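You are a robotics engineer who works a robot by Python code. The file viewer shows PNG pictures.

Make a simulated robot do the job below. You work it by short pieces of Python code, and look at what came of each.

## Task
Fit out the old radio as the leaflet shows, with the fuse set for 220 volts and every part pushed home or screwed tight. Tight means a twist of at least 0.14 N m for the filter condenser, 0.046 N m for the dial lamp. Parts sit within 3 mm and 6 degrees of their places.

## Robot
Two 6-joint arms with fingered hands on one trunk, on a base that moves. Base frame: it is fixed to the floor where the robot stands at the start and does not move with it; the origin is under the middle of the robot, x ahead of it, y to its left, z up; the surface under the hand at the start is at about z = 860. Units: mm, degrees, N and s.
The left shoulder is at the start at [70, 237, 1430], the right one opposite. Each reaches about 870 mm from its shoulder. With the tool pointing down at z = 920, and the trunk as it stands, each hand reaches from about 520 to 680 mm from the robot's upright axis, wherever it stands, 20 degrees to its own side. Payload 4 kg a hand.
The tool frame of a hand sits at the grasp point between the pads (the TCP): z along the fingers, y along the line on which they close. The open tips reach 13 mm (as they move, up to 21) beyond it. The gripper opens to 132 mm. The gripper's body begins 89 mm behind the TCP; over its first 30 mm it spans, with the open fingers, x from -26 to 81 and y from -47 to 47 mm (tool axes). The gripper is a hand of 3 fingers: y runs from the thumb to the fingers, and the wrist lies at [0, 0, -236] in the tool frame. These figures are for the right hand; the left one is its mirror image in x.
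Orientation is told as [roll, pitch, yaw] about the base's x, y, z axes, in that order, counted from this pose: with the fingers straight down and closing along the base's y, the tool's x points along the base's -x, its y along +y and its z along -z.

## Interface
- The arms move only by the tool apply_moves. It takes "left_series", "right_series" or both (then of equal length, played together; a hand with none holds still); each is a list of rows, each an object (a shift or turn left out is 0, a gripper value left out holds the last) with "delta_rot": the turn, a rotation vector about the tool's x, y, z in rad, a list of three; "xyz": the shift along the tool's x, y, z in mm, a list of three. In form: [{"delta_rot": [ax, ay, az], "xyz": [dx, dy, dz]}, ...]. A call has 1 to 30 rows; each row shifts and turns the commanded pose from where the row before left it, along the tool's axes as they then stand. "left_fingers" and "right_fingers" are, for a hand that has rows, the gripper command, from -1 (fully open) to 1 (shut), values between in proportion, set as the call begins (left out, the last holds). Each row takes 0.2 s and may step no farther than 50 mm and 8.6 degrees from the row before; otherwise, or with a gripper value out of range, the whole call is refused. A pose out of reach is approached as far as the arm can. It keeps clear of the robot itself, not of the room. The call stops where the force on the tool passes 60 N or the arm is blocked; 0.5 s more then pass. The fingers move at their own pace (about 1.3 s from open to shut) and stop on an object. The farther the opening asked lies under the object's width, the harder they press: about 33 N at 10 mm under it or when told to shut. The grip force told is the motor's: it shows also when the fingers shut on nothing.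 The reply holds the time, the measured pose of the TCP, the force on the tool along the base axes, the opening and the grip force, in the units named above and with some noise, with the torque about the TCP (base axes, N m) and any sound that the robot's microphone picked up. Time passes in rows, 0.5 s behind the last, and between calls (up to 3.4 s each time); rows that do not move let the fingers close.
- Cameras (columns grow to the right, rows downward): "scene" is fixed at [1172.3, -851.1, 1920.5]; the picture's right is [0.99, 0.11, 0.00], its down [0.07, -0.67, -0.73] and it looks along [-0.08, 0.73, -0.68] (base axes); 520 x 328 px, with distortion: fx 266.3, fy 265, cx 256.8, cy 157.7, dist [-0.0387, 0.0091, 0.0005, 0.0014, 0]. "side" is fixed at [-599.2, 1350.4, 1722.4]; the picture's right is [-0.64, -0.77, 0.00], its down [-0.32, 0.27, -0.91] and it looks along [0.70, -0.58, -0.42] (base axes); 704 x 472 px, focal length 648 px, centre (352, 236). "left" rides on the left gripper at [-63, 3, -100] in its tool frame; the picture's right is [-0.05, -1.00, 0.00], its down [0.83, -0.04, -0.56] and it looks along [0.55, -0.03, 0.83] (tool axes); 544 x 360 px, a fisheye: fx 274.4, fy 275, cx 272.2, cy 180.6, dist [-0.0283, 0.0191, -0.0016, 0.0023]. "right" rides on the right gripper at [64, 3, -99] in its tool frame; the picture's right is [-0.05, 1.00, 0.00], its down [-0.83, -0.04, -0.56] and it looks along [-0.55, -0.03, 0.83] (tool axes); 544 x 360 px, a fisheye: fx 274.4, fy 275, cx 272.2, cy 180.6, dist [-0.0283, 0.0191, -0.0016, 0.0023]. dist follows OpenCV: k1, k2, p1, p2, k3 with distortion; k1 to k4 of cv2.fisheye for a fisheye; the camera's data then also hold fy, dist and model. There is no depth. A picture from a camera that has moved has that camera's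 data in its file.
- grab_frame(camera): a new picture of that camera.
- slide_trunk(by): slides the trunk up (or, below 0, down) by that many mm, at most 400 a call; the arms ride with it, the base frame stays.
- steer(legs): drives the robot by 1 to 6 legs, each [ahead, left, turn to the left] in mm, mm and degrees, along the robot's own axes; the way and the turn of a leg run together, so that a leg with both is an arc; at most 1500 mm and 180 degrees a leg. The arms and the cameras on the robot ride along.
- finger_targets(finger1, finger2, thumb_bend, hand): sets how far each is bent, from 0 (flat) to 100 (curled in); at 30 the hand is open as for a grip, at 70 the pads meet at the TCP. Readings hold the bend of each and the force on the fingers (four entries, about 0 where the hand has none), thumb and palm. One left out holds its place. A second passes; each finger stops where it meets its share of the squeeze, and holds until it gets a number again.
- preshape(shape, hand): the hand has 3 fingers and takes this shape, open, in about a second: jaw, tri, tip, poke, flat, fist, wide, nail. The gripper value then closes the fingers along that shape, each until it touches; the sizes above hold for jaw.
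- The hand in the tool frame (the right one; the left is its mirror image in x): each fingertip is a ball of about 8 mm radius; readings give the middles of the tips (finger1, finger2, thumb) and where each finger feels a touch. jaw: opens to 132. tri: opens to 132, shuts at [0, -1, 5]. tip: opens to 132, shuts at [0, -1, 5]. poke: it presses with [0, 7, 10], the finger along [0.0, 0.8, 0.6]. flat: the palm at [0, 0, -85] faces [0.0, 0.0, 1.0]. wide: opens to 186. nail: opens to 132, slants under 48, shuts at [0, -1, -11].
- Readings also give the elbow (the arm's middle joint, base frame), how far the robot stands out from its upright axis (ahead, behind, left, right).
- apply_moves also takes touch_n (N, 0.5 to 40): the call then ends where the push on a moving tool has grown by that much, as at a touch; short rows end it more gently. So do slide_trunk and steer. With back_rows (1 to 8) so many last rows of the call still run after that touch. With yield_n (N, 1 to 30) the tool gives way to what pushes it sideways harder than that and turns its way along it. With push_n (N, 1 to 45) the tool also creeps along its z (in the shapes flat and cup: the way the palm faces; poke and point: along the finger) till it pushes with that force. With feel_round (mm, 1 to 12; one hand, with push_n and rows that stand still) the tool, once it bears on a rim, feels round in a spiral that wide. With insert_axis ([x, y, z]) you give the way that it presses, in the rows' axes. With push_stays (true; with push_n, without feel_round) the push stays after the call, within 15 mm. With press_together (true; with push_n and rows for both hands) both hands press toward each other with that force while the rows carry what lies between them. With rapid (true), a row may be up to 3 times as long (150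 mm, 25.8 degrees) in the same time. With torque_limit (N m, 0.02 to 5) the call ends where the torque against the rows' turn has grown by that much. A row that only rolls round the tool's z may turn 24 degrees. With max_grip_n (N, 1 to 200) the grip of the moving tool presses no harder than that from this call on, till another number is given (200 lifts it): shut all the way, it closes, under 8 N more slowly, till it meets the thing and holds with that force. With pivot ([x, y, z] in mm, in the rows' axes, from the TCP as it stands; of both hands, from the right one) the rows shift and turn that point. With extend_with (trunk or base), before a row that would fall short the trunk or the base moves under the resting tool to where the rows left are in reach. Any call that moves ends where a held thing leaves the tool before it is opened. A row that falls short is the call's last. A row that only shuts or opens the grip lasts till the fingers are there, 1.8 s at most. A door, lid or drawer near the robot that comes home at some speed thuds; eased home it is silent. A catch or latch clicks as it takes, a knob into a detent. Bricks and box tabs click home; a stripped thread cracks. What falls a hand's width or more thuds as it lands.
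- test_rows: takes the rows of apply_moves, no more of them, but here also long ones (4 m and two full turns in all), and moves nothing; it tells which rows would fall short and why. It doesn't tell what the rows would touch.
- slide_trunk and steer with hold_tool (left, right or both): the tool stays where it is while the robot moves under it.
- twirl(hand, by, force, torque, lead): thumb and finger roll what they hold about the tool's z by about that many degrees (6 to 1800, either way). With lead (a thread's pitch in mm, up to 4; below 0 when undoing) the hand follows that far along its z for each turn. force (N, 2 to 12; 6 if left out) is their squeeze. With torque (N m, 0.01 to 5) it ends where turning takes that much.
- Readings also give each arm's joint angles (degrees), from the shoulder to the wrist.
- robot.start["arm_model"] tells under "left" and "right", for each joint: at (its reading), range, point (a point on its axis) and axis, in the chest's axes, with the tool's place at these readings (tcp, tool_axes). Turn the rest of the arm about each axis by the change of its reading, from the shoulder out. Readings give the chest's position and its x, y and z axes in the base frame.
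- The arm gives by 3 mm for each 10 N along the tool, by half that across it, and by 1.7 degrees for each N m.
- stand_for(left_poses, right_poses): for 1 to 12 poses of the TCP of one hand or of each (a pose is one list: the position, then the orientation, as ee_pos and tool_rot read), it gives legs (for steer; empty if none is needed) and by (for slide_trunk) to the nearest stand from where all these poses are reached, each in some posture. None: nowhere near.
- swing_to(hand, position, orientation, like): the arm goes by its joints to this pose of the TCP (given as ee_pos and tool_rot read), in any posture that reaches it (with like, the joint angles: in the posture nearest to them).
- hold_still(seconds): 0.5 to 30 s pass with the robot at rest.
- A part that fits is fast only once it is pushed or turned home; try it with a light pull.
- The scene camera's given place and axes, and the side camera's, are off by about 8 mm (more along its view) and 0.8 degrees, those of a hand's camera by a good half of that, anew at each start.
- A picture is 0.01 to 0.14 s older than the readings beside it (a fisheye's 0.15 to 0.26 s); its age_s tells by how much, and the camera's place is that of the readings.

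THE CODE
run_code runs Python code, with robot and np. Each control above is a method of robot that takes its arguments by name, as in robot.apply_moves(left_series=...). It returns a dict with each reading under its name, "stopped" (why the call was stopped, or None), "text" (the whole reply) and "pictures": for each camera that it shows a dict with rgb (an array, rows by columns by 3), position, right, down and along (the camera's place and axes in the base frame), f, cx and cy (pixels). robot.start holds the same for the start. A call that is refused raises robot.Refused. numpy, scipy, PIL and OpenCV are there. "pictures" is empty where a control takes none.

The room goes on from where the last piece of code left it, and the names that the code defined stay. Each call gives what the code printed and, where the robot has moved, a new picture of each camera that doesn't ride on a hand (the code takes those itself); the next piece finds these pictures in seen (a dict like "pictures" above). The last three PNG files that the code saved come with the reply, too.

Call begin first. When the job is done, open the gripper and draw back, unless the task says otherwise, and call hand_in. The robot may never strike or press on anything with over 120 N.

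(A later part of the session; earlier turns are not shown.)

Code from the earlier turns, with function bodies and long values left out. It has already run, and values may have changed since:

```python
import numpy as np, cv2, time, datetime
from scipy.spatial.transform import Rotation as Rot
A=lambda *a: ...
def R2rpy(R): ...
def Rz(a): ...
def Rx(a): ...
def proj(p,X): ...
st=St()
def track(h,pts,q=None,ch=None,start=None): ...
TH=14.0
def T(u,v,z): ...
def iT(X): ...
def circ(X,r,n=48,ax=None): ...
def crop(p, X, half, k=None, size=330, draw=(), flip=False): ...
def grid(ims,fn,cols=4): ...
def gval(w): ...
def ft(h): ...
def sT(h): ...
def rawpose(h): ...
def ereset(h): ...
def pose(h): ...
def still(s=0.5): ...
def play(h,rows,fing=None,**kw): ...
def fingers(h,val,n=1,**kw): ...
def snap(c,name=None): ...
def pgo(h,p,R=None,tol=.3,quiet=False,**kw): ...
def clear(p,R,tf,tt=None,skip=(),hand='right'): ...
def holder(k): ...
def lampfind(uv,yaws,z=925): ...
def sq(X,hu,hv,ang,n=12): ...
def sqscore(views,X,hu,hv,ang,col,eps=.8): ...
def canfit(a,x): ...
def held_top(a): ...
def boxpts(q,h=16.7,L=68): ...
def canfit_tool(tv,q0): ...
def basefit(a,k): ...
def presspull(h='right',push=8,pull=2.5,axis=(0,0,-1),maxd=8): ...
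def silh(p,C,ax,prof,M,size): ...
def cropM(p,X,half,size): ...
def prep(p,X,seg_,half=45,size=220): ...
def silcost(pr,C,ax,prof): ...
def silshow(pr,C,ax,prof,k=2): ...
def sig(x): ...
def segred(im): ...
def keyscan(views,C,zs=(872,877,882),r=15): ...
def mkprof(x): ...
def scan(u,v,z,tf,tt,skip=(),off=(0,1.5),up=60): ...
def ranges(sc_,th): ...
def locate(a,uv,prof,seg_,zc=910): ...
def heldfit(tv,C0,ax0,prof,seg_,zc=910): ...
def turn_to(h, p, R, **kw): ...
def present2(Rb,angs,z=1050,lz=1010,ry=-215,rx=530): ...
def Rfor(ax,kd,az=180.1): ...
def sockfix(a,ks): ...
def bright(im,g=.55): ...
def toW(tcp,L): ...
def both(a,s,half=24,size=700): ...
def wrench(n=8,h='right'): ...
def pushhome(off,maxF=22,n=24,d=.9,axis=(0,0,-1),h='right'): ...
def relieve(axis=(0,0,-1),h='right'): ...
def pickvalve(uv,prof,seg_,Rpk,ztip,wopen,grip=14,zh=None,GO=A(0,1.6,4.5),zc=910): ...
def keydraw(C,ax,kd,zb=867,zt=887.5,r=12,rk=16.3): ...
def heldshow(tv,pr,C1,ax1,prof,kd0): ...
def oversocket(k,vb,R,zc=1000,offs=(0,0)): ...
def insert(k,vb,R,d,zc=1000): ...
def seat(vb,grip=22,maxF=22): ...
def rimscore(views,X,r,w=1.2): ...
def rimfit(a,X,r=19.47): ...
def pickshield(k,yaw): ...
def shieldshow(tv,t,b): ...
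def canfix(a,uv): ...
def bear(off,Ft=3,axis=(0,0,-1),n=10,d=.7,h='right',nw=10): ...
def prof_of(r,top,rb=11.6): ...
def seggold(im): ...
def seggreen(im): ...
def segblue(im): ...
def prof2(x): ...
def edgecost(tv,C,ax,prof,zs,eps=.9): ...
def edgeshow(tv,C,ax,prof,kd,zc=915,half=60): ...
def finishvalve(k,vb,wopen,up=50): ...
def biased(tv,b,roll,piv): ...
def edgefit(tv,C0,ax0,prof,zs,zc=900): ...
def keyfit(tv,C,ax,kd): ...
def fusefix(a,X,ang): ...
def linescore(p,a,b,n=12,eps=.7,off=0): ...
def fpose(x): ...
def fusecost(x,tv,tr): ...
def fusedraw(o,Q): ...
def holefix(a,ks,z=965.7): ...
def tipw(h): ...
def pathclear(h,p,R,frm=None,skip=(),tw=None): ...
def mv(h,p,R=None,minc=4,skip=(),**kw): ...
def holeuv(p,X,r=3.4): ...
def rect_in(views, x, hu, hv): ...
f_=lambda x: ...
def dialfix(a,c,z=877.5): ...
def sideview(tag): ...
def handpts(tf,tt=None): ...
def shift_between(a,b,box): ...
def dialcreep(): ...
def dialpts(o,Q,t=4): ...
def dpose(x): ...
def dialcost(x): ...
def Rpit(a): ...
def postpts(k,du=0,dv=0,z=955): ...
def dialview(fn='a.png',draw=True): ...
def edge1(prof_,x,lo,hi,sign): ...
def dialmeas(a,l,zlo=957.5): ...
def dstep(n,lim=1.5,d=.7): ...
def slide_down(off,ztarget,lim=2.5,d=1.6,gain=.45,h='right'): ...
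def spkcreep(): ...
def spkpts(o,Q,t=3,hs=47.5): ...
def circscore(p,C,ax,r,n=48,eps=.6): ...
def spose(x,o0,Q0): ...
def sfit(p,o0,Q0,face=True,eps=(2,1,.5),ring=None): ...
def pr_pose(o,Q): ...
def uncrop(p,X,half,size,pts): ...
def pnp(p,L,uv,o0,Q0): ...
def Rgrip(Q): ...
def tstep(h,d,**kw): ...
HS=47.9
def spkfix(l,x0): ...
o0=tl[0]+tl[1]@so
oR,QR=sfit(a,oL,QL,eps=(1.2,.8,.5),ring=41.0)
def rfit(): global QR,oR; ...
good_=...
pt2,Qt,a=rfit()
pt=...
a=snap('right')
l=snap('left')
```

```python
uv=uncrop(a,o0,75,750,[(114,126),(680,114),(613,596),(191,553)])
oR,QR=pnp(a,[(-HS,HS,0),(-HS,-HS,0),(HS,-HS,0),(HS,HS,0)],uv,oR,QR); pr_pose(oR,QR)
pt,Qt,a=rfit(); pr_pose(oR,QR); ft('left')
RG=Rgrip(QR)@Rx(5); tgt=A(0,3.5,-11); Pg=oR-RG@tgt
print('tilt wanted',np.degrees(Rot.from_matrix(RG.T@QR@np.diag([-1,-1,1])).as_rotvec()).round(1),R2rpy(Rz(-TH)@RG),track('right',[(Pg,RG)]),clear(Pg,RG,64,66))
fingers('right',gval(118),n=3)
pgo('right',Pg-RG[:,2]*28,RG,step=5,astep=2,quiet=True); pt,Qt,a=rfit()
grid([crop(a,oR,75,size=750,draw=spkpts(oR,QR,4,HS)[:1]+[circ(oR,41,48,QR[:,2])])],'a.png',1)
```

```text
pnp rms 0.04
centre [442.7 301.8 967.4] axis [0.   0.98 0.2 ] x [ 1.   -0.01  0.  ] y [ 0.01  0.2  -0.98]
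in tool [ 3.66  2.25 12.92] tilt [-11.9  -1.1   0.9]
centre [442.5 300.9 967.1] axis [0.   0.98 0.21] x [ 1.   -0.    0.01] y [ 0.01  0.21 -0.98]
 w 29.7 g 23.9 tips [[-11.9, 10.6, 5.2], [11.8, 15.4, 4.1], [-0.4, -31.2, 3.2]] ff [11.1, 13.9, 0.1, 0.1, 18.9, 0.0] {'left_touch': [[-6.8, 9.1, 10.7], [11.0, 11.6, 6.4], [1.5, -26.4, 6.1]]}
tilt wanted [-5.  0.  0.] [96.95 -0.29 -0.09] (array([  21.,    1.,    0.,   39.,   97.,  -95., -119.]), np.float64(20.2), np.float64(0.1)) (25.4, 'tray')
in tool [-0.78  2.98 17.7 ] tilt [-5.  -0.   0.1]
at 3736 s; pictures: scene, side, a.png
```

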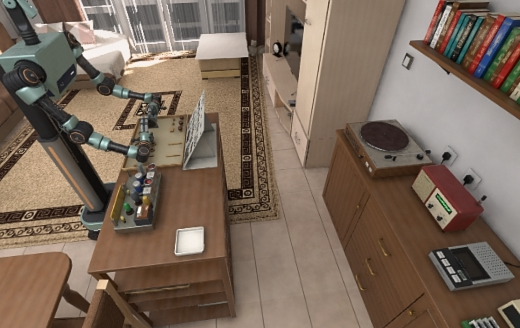

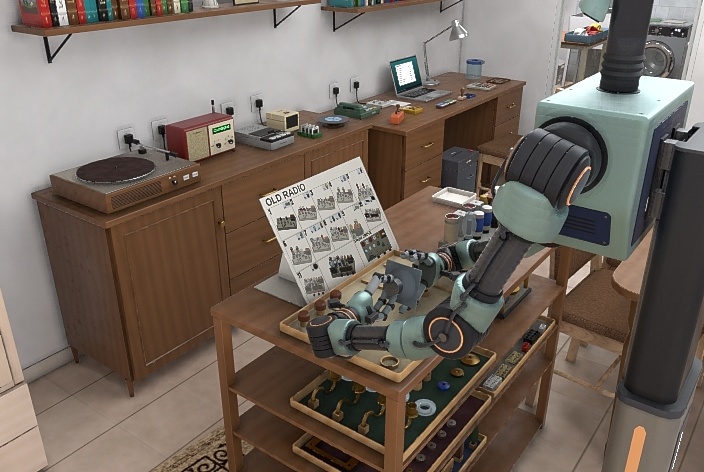

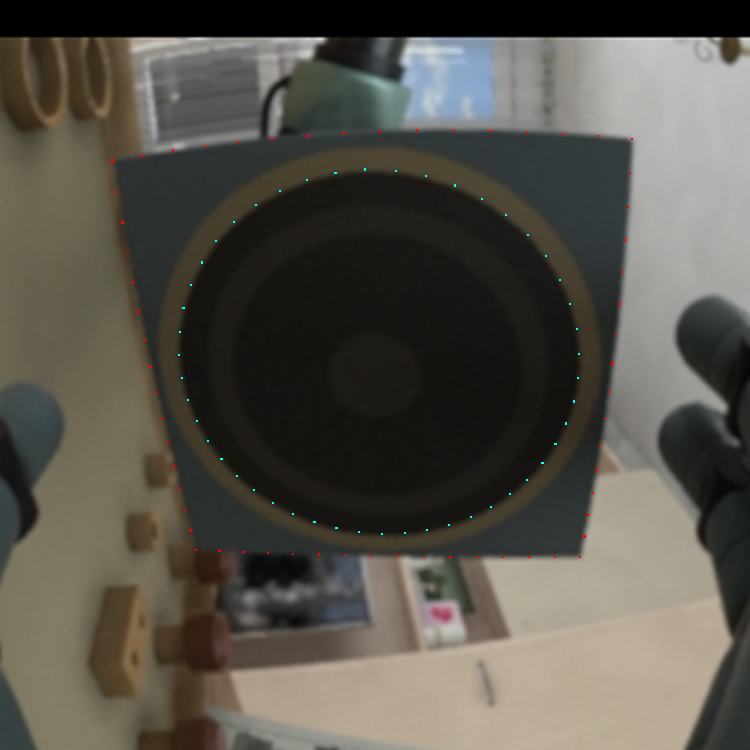

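```python
r=play('right',[{'xyz':list((pt-tgt)/12)}]*12,touch_n=2); assert not r['stopped']
pt,Qt,a=rfit()
for g,w in((8,98),(8,90),(4,70),(8,60),(13,50)):
    fingers('right',gval(w),n=3,max_grip_n=g); still(1.5); print(g,w,st.r['right_width'],st.r['right_gripper_force'],st.r['right_finger forces'],st.r.get('right_touch'),iT(st.r['right_mean force']))
    pt,Qt,a=rfit()
ft('left'); l=snap('left'); grid([crop(a,oR,85,size=750),crop(l,oR,75,size=750)],'a.png',2)
```

```text
in tool [  1.44   2.72 -10.93] tilt [-6.  -0.3  0.2]
8 98 97.3 0.1 [0.0, 0.0, 0.1, 0.0, 0.1, 0.0] None [-0.24  0.01  0.07]
in tool [  1.48   2.75 -10.94] tilt [-5.9 -0.3  0.2]
STOPPED: stopped in row 3 (left hand): the held thing left the tool; the commanded pose is now the measured one
  !! stopped in row 3 (left hand): the held thing left the tool; the commanded pose is now the measured one
8 90 89.8 0.0 [0.0, 0.0, 0.1, 0.0, 0.1, 0.0] None [ 0.06  0.02 -0.01]
in tool [  1.38   1.61 -10.49] tilt [-8.  -0.5  0.7]
4 70 70.1 0.1 [0.0, 0.0, 0.0, 0.1, 0.1, 0.1] None [0.13 0.1  0.2 ]
in tool [ 1.62  1.06 -9.77] tilt [-9.  -0.4  1.3]
8 60 60.3 0.0 [0.0, 0.0, 0.0, 0.0, 0.0, 0.1] None [ 0.1  -0.05 -0.04]
in tool [  1.77   1.04 -11.04] tilt [-10.4  -0.2   1.4]
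13 50 49.7 0.0 [0.1, 0.0, 0.0, 0.1, 0.1, 0.0] None [-0.03 -0.17  0.18]
in tool [  1.65   1.05 -10.48] tilt [-9.6 -0.3  1.5]
 w 0.0 g 23.9 tips [[-11.4, -1.1, 3.1], [13.1, 0.5, 2.5], [-0.3, -2.8, 1.0]] ff [0.1, 0.0, 0.0, 0.1, 0.0, 0.1] {}
at 3756 s; pictures: scene, side, a.png
```

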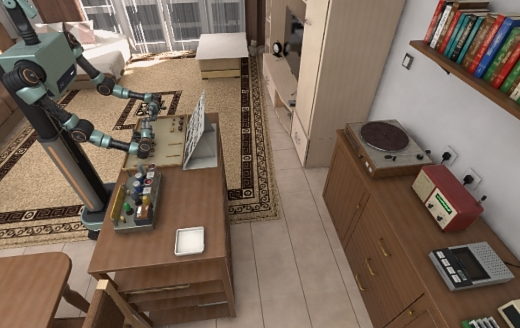

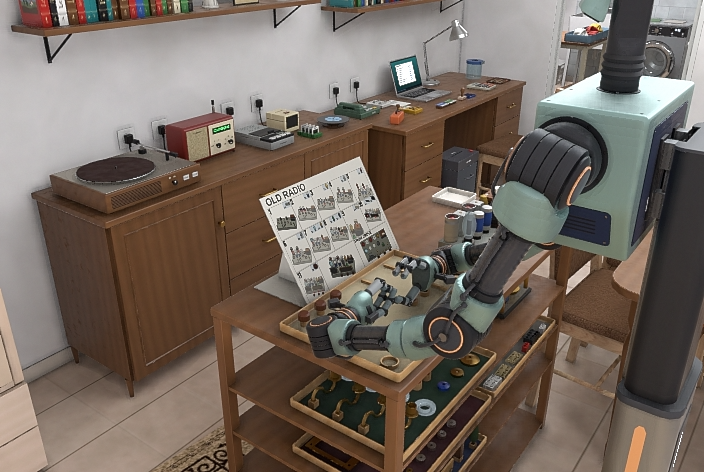

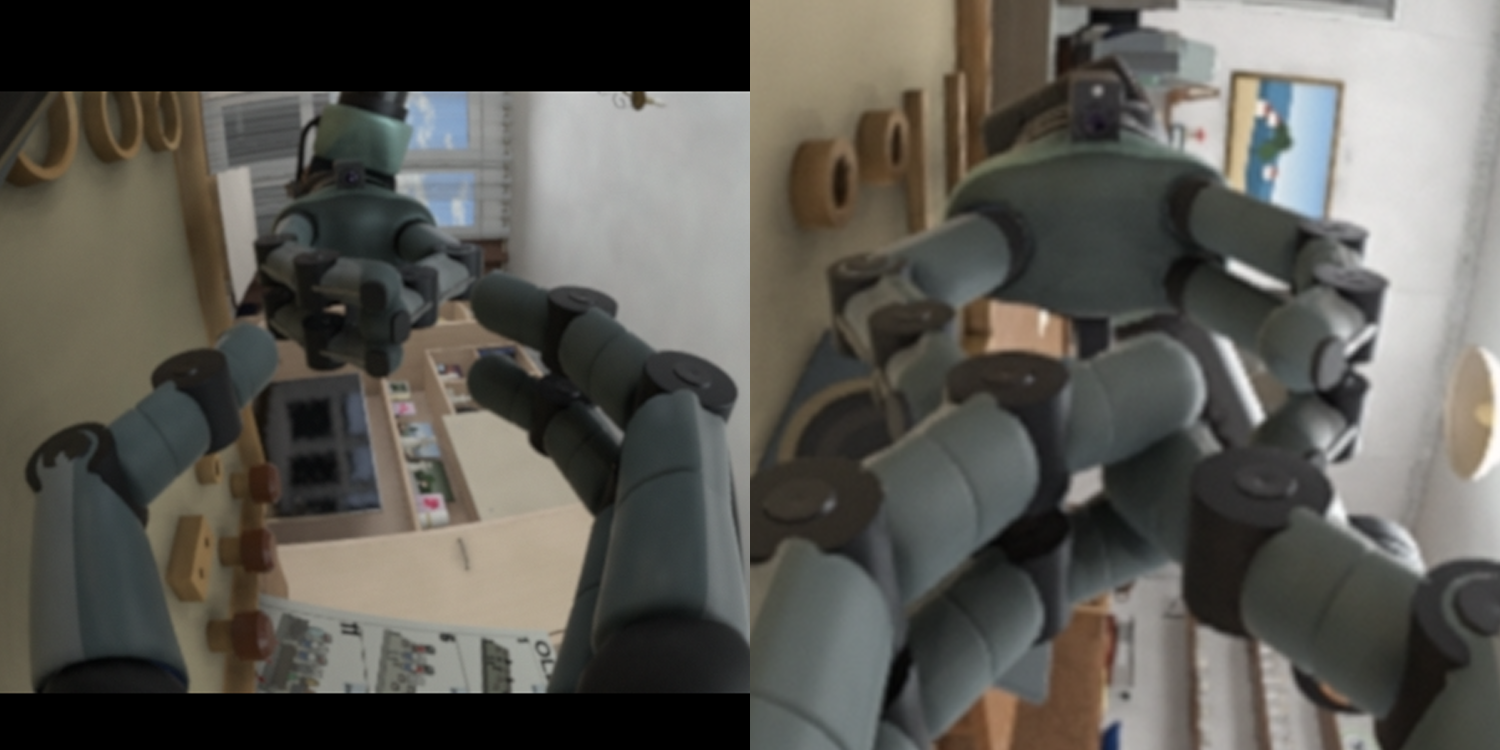

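```python
import inspect
pl=snap('left','l0'); pr=snap('right','r0')
print(pl.keys())
```

```text
dict_keys(['position', 'right', 'down', 'along', 'f', 'cx', 'cy', 'fy', 'dist', 'model', 'age_s', 'rgb', 'raw', 'tcp', 'r', 'hand'])
at 3756 s; pictures: none, as the robot has not moved
```

```python
from PIL import Image
ps=snap('scene'); pd=snap('side')
Image.fromarray(np.hstack([pl['rgb'],pr['rgb']])).resize((2176,720),Image.LANCZOS).save('a.png')
def cr(p,X,half,k):
    c=proj(p,A(X)[None])[0]; x0,y0=int(c[0]-half),int(c[1]-half)
    im=Image.fromarray(p['rgb']).crop((x0,y0,x0+2*half,y0+2*half)).resize((2*half*k,2*half*k),Image.LANCZOS); return np.array(im)
Image.fromarray(np.hstack([cr(ps,T(430,300,900),40,10),cr(pd,T(430,300,900),100,4)])).save('b.png')
print(sT('left'),sT('right'))
print(st.r.keys())
```

```text
left t 3756.2 uvz [448.8 349.3 968.1] rpy [-89.9  -0.1   0. ] F [ 0.8 -0.3 -0.3] M [-0.01, 0.002, 0.02] w 0.0 g 23.9 q [ 15   4   0  55  93 -92  70]
right t 3756.2 uvz [442.7 312.8 963.9] rpy [96.7 -0.3 -0.1] F [ 0.3  1.2 -0.2] M [-0.01, 0.002, -0.02] w 49.7 g 0.0 q [  19    0    0   43   96  -93 -118]
None None
dict_keys(['stopped', 'text', 't', 'left_ee_pos', 'left_tool_rot', 'left_force', 'left_mean force', 'left_moment', 'left_width', 'left_gripper_force', 'left_shape', 'left_bend', 'left_finger forces', 'left_fingertips', 'left_joint angles', 'left_elbow', 'right_ee_pos', 'right_tool_rot', 'right_force', 'right_mean force', 'right_moment', 'right_width', 'right_gripper_force', 'right_shape', 'right_bend', 'right_finger forces', 'right_fingertips', 'right_joint angles', 'right_elbow', 'trunk travel left (down, up)', 'robot x, y, heading', 'stands out', 'chest position', 'chest axes', 'pictures'])
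at 3756 s; pictures: b.png
```

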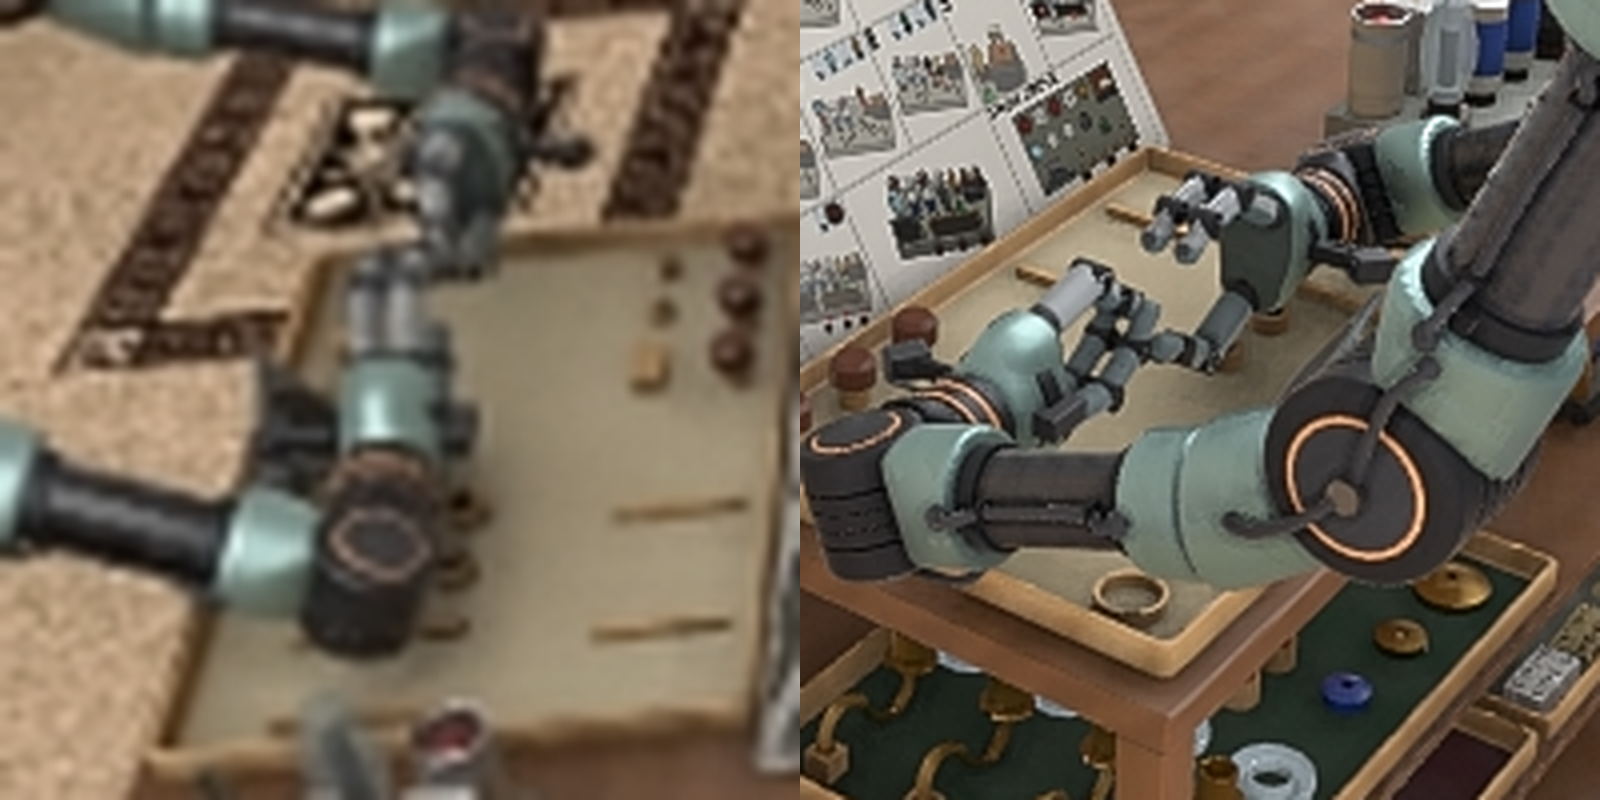

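```python
Image.fromarray(pl['rgb']).resize((1088,720),Image.LANCZOS).save('a1.png')
Image.fromarray(pr['rgb']).resize((1088,720),Image.LANCZOS).save('a2.png')
```

```text
at 3756 s; pictures: a1.png, a2.png
```

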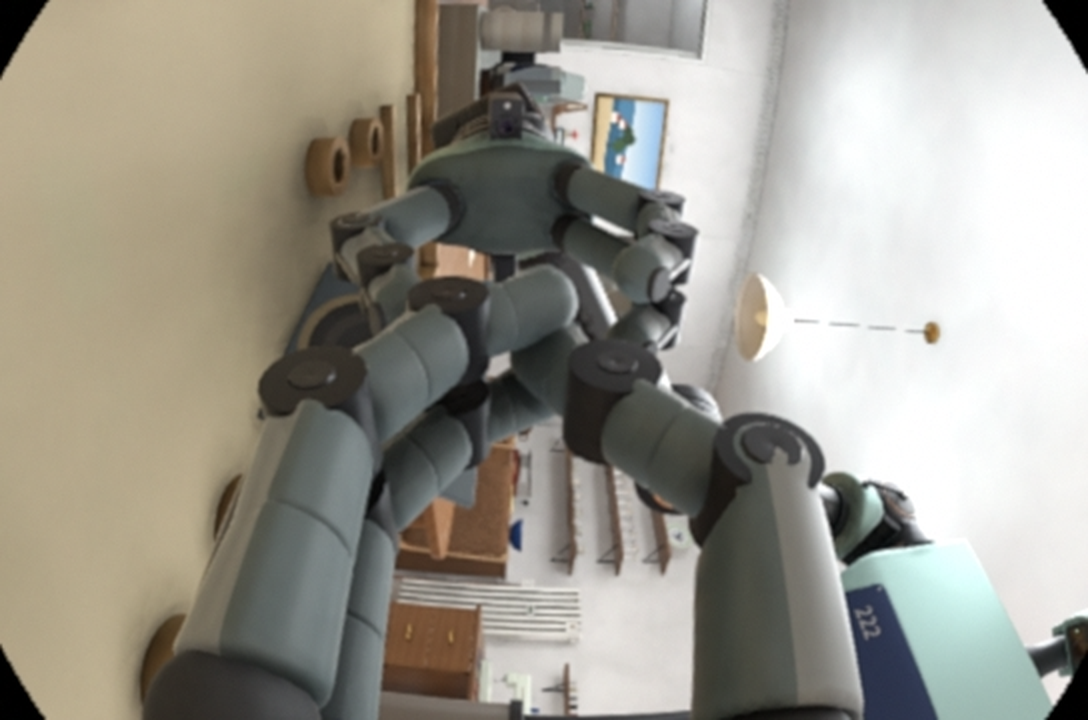

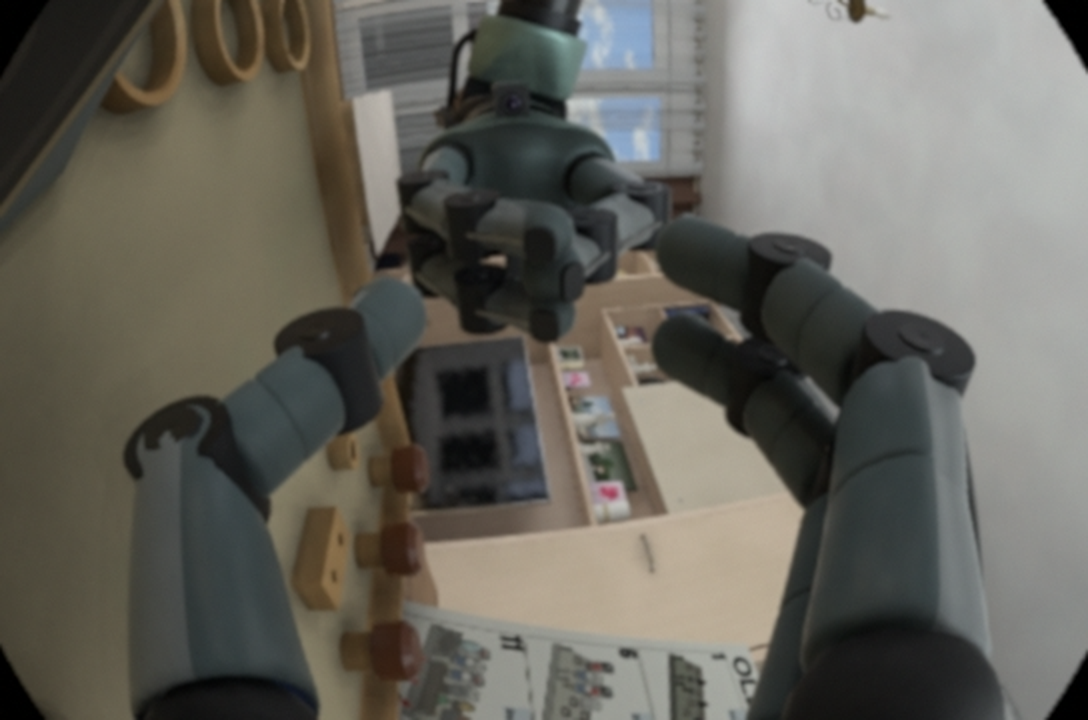

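```python
print(st.r['trunk travel left (down, up)'])
r=robot.slide_trunk(by=25); st.r=r; print(r['text'][:300])
pr=snap('right'); pl=snap('left')
Image.fromarray(pr['rgb']).resize((1088,720),Image.LANCZOS).save('a2.png')
Image.fromarray(pl['rgb']).resize((1088,720),Image.LANCZOS).save('a1.png')
print([k for k in dir(st) if not k.startswith('_')])
print(st.__dict__.keys() if hasattr(st,'__dict__') else '')
```

```text
[-844.0, 96.0]
t: 3757.2
left_ee_pos: [351.6, 448.4, 995.1]
left_tool_rot: [-89.9, -0.1, 14.0]
left_force: [-0.5, 0.5, 0.5]
left_moment: [-0.01, 0.0, -0.04]
left_width: 0.0
left_gripper_force: 23.5
left_shape: jaw
left_bend: [73.0, 73.0, 74.0]
left_finger forces: [0.1, 0.0, 0.1, 0.0, 0.0, 0.0]
left_fingertips: [[-
['mute', 'n', 'pics', 'r']
dict_keys(['r', 'n', 'pics', 'mute'])
at 3757 s; pictures: scene, side, a2.png, a1.png
```

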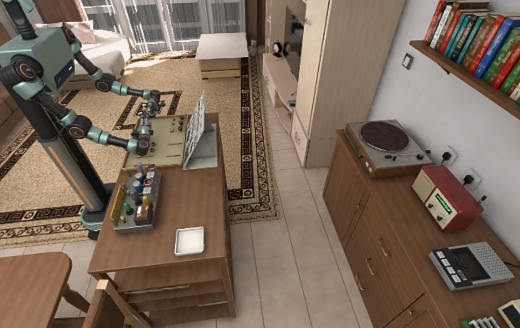

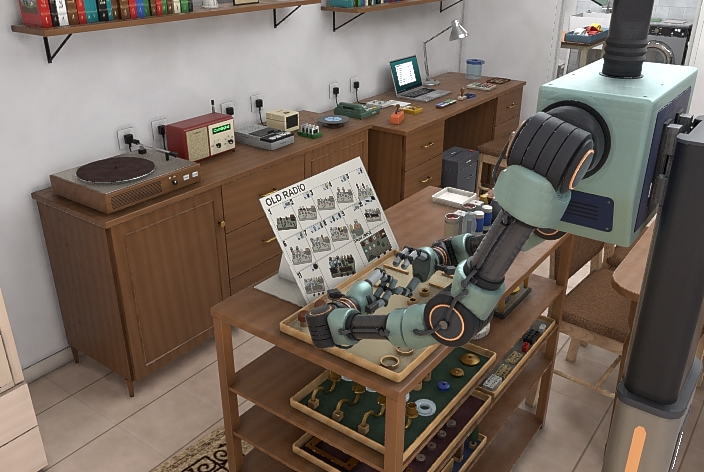

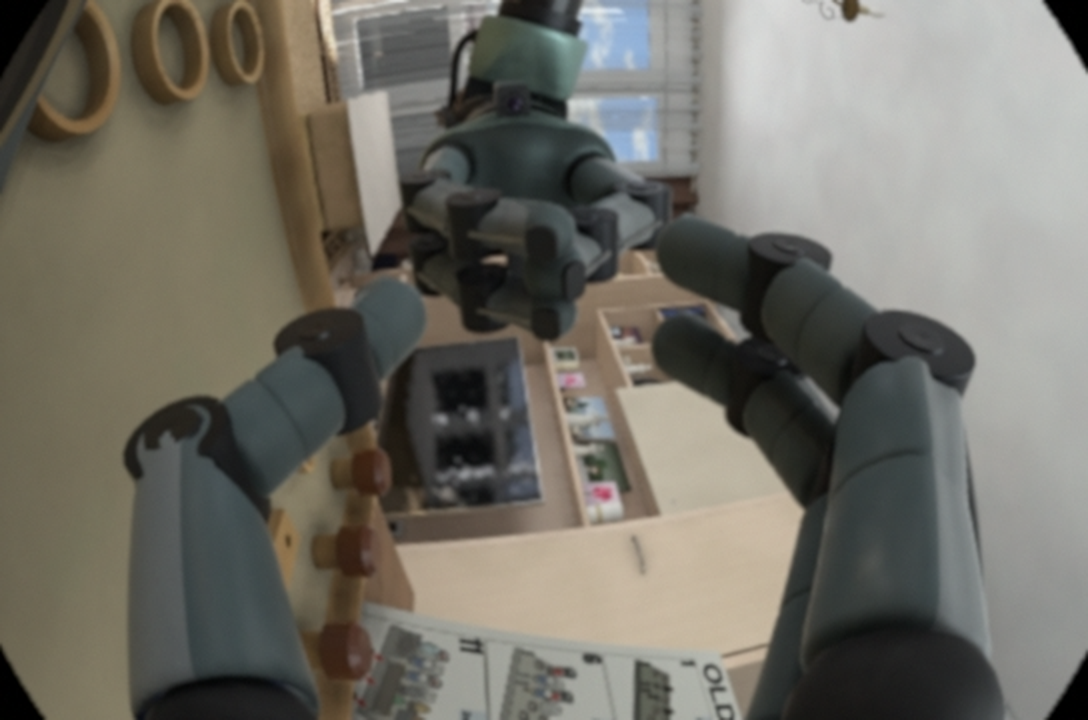

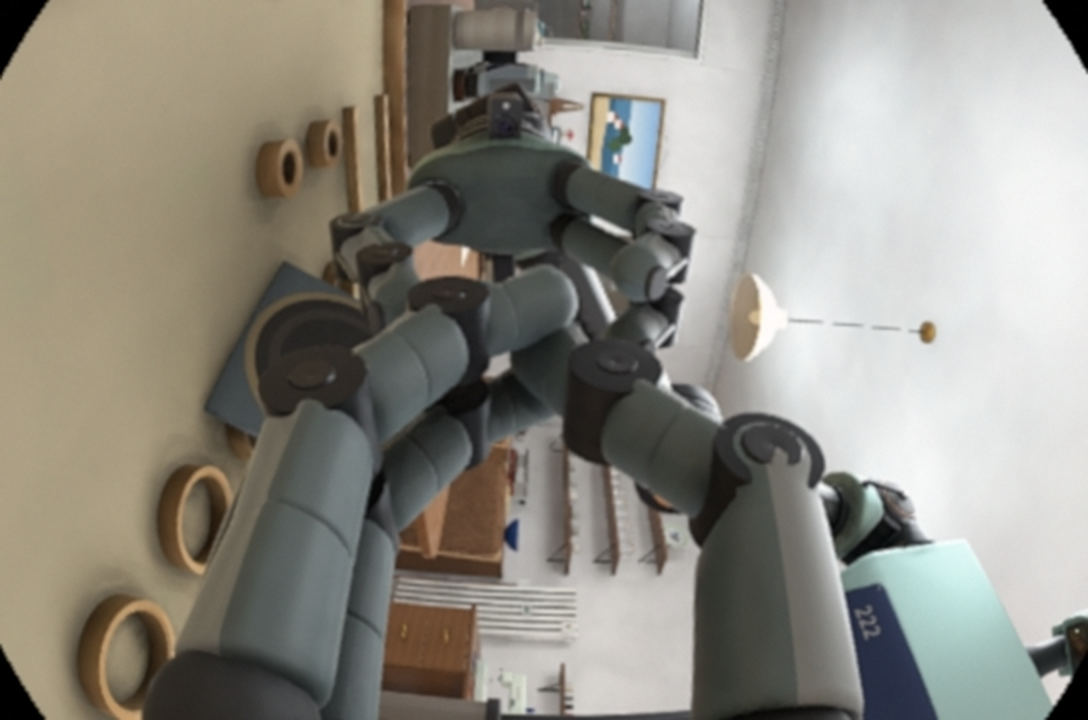

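```python
r=robot.slide_trunk(by=68); st.r=r
print(r['trunk travel left (down, up)'])
sT('left'); sT('right')
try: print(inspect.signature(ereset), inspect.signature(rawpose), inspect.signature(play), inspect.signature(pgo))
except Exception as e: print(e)
for _ in range(2): tstep('left',(0,0,-30))
fingers('left',-1,max_grip_n=200)
for _ in range(2): tstep('right',(0,0,-25))
fingers('right',-1,max_grip_n=200)
sT('left'); sT('right')
still(.5)
pl=snap('left'); pr=snap('right')
Image.fromarray(pr['rgb']).resize((1088,720),Image.LANCZOS).save('a2.png')
Image.fromarray(pl['rgb']).resize((1088,720),Image.LANCZOS).save('a1.png')
```

```text
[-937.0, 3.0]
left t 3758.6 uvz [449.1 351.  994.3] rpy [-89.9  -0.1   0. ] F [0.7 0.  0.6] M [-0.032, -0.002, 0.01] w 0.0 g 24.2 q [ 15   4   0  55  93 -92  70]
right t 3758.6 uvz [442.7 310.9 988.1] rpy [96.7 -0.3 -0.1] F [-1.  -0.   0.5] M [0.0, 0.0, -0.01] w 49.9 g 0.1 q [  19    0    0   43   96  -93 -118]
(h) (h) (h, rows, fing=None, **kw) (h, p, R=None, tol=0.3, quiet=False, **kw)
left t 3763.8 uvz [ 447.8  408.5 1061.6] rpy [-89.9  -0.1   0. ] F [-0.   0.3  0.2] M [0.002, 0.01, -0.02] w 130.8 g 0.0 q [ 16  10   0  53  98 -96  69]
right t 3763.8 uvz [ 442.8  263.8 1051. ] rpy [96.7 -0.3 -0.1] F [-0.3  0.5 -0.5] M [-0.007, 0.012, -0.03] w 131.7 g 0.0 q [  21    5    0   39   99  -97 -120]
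at 3764 s; pictures: scene, side, a2.png, a1.png
```

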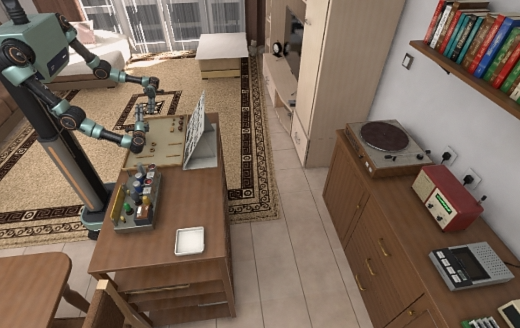

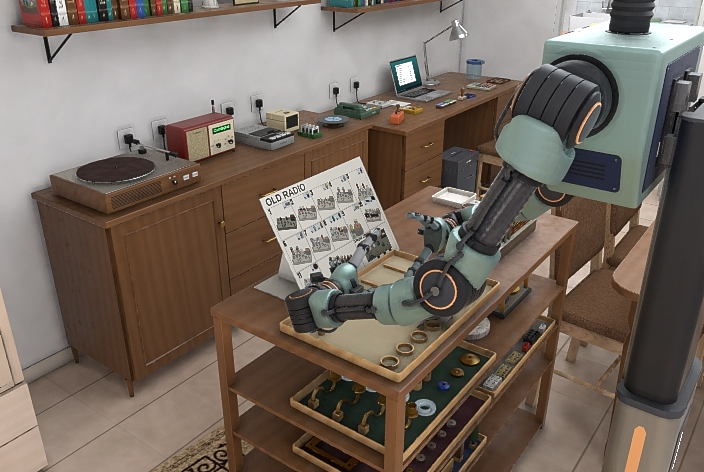

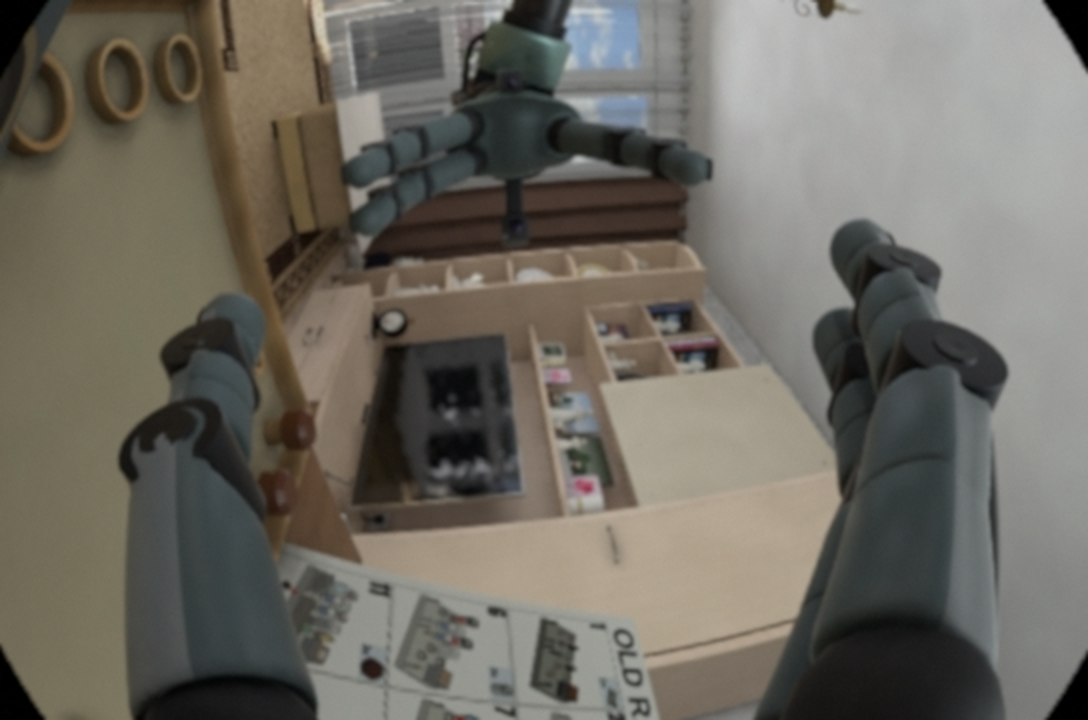

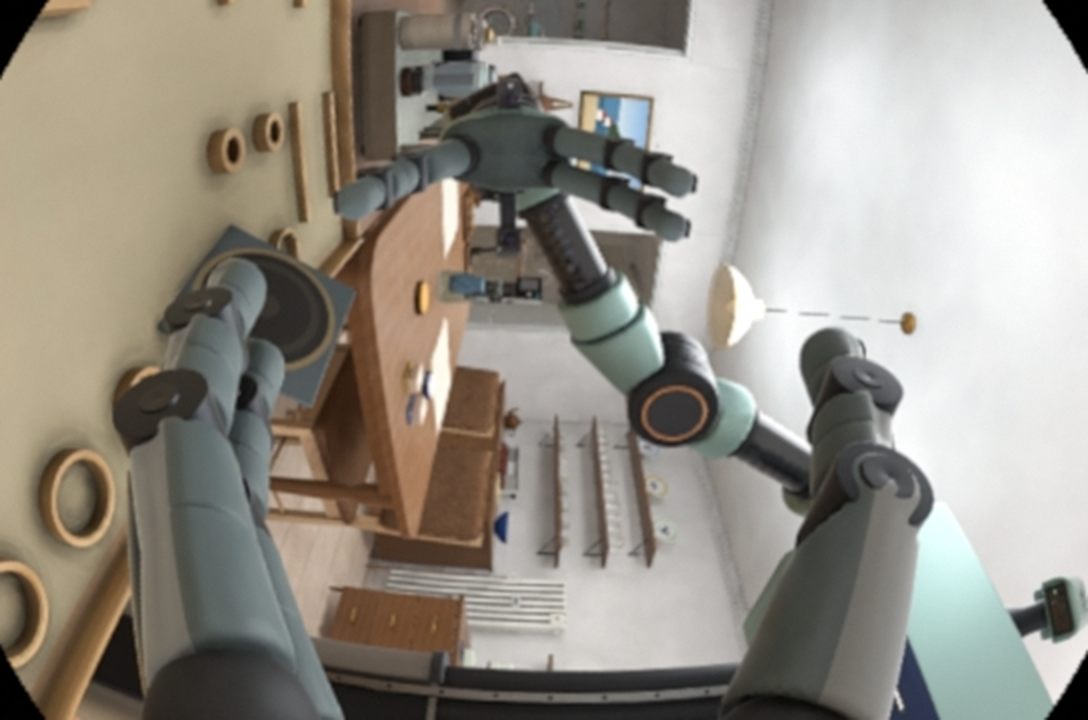

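```python
for h in ('left','right'): print(h,iT(rawpose(h)[0]),iT(pose(h)[0]),st.r[h+'_ee_pos'])
uv=A([[234,226],[355,292],[308,403],[158,330]])/2.-.25
L=[[HS,HS,0],[HS,-HS,0],[-HS,-HS,0],[-HS,HS,0]]
best=None
from scipy.optimize import least_squares
rng=np.random.default_rng(0)
sols=[]
for k in range(60):
    Q0=Rot.random(random_state=k).as_matrix(); o0=T(370,260,910)
    s_=least_squares(lambda x:(proj(pl,spose(x,o0,Q0)[0]+A(L)@spose(x,o0,Q0)[1].T)-uv).ravel(),np.zeros(6))
    o,Q=spose(s_.x,o0,Q0); sols.append((round(np.sqrt((s_.fun**2).mean()),2),o,Q))
sols.sort(key=lambda s:s[0])
seenv=[]
for e,o,Q in sols:
    key=(e,tuple(iT(o).round(0)))
    if key not in seenv: seenv.append(key); print(e,iT(o),iT(Q[:,2]).round(2))
    if len(seenv)>3: break
e,oS,QS=sols[0]
for l in L: print(iT(oS+QS@A(l)))
Image.fromarray(cr(pl,oS,70,7)).save('a1.png')
```

```text
left [ 446.9   408.11 1061.7 ] [ 447.77  408.42 1061.59] [334.9, 504.1, 1061.7]
right [ 443.7  263.8 1051.2] [ 442.77  263.87 1050.95] [366.7, 363.3, 1051.2]
0.48 [370.74 249.71 899.7 ] [0.81 0.22 0.54]
4.53 [359.13 241.25 890.55] [-0.06  0.96  0.26]
[407.41 207.79 861.15]
[356.43 198.55 941.73]
[334.07 291.64 938.25]
[385.05 300.88 857.67]
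at 3764 s; pictures: a1.png
```

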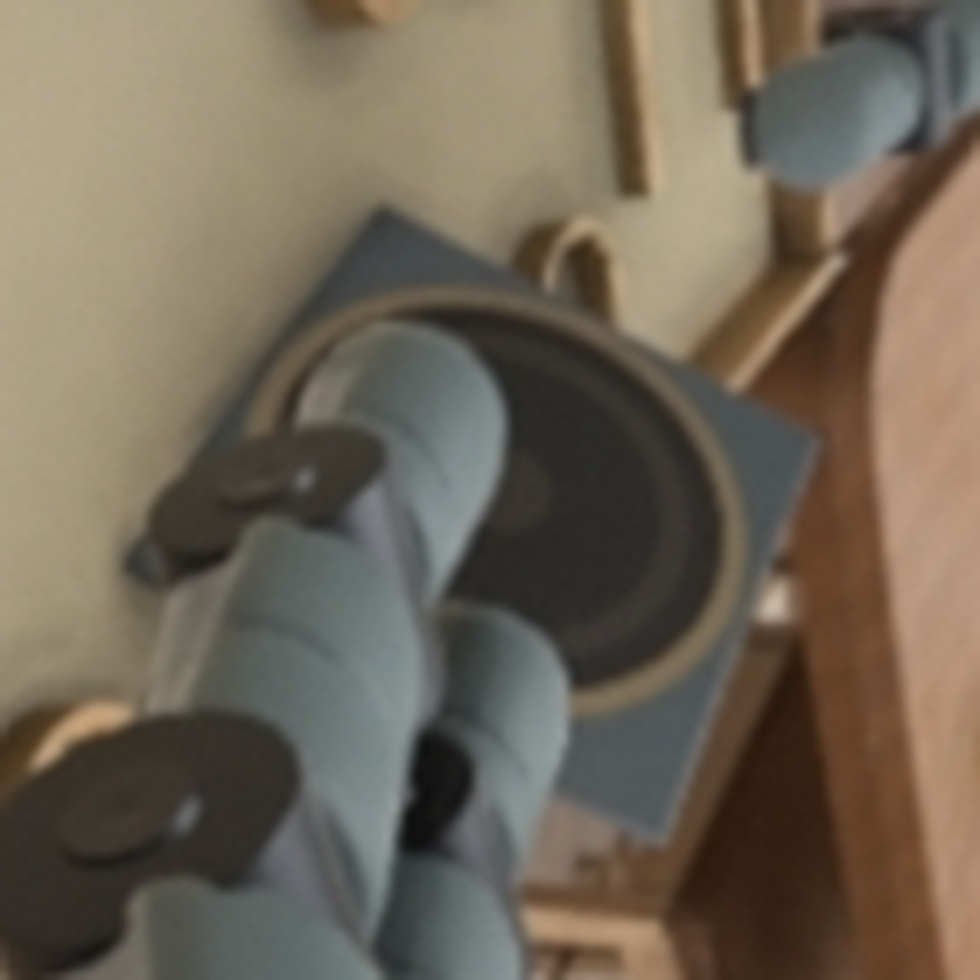

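```python
import types
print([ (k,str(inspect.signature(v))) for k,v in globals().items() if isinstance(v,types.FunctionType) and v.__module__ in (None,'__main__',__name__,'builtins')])
am=robot.start['arm_model']['right']
print(am)
print(st.r['chest position'],st.r['chest axes'],st.r['robot x, y, heading'])
```

```text
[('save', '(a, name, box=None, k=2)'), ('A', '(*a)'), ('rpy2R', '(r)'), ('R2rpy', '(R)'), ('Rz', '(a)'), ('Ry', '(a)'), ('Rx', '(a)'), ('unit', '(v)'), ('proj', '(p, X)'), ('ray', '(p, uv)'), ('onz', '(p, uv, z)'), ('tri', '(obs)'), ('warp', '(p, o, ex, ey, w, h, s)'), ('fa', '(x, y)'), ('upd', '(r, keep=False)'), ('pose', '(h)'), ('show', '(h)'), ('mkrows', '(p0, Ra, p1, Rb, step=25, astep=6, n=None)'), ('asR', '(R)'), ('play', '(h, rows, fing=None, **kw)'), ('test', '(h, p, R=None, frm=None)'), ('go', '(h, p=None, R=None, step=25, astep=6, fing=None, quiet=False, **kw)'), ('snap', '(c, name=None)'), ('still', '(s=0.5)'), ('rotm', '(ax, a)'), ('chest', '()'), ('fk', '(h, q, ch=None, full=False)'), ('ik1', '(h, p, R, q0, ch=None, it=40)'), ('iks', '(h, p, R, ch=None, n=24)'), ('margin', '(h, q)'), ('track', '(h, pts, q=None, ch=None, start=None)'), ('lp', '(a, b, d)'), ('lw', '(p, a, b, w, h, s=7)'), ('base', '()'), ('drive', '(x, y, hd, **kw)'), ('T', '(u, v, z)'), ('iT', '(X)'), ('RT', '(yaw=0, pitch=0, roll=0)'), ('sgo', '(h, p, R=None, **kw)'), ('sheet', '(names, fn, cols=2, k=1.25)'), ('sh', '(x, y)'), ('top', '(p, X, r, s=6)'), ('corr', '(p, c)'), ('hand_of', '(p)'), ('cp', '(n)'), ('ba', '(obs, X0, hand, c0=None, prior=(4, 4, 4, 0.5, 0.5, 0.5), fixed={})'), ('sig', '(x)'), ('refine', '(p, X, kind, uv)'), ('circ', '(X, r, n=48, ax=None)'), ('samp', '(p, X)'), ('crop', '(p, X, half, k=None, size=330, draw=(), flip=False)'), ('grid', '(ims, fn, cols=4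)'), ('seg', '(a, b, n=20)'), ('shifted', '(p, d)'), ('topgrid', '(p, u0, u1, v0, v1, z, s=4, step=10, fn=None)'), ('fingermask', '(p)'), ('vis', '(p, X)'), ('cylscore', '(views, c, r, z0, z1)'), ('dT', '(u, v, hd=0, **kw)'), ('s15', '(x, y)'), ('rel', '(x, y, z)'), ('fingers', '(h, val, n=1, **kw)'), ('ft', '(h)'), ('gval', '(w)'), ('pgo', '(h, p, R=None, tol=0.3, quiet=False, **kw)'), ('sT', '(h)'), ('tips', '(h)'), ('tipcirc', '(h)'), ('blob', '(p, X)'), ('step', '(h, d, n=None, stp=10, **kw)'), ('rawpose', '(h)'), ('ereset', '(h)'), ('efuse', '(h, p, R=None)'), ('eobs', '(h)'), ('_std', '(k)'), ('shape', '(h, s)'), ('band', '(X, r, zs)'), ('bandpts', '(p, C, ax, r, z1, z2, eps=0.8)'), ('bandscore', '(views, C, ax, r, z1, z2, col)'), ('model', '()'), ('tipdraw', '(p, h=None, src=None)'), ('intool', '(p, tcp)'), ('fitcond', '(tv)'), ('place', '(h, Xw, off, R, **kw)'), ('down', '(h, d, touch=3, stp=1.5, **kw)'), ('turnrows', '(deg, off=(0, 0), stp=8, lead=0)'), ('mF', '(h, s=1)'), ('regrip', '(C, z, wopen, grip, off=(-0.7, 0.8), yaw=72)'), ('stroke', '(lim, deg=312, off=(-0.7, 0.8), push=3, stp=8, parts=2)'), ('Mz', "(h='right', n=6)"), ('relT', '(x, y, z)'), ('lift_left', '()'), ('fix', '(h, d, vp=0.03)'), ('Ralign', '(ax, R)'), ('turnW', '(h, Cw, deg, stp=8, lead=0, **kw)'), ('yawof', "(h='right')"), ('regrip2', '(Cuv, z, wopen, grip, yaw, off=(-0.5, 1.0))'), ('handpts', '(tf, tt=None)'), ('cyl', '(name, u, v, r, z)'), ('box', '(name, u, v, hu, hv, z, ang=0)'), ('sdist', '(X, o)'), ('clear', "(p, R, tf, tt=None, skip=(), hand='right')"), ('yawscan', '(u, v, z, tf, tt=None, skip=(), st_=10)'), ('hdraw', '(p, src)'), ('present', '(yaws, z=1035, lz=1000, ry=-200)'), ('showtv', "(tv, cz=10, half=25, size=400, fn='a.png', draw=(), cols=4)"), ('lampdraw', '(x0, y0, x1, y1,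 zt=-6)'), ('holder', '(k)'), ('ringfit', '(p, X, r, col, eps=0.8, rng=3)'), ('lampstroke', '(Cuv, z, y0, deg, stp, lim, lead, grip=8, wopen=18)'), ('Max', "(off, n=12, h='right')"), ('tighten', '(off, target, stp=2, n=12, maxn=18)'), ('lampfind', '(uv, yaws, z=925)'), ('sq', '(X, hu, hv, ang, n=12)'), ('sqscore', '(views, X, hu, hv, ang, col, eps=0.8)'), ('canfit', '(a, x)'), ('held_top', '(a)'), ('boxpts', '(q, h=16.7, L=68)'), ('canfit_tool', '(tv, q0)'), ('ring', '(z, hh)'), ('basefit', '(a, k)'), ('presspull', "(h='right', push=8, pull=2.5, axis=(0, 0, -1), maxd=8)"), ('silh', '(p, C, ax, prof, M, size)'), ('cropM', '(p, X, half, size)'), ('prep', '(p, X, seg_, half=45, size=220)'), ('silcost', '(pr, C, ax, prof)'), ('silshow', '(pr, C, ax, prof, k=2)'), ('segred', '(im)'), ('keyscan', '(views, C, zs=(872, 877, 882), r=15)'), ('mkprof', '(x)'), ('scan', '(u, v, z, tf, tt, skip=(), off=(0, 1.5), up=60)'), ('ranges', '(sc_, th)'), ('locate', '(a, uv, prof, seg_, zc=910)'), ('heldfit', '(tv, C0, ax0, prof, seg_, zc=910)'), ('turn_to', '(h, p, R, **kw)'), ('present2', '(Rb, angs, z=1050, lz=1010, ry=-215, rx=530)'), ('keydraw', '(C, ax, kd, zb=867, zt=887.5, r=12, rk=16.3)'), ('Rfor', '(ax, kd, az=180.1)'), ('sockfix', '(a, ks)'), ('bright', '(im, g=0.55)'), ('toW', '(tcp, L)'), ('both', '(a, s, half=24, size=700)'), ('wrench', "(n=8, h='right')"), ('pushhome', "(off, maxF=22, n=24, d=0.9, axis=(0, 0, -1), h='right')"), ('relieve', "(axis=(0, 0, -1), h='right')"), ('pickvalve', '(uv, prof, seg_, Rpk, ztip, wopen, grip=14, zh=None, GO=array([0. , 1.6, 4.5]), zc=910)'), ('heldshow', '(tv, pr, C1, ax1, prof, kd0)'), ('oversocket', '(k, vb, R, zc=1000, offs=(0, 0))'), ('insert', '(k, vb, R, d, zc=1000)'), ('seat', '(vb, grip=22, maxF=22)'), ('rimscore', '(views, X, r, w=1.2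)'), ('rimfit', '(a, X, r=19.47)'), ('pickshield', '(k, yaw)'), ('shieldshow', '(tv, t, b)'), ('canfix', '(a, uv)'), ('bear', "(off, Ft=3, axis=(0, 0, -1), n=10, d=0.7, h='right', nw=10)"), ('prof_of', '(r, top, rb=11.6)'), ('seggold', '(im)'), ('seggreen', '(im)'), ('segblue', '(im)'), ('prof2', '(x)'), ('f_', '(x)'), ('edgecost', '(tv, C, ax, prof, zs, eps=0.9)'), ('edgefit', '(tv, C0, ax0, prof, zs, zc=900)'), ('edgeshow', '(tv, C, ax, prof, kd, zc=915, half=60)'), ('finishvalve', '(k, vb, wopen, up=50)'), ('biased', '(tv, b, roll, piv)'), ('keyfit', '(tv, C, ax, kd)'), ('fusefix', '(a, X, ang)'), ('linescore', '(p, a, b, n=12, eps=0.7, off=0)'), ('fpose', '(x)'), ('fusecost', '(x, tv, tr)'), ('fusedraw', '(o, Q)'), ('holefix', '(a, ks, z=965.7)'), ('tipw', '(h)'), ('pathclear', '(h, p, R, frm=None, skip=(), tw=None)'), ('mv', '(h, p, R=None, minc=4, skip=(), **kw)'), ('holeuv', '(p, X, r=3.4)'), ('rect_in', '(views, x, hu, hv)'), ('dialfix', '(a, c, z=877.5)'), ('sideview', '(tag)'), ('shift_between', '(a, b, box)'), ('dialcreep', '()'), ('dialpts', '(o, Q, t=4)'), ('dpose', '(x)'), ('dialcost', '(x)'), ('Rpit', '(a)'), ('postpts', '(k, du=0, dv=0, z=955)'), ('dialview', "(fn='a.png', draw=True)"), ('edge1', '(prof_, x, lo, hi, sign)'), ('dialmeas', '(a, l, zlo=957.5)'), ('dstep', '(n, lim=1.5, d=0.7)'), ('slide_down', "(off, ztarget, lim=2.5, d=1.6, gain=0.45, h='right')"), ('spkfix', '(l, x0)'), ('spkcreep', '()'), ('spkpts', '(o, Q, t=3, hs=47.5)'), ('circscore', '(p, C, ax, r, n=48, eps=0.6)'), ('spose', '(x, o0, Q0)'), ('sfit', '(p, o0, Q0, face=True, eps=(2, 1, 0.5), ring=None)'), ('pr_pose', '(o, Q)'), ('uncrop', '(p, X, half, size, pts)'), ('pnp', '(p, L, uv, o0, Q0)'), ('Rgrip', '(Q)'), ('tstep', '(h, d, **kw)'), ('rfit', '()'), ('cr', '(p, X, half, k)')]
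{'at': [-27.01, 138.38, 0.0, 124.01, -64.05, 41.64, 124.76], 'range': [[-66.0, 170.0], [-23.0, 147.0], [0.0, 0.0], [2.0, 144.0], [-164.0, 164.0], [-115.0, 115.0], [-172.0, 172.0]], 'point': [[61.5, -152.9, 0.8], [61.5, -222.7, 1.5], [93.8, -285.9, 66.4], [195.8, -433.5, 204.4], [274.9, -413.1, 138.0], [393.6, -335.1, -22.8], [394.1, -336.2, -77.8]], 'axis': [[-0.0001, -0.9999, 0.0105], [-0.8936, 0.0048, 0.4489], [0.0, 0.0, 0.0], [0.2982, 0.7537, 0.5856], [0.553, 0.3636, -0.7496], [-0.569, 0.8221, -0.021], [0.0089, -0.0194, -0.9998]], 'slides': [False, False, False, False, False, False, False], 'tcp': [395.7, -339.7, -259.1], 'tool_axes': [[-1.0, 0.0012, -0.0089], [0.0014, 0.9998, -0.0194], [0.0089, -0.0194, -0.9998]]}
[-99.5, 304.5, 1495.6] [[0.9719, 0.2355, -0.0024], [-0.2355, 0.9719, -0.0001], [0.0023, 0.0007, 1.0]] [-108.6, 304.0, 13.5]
at 3764 s; pictures: none, as the robot has not moved
```

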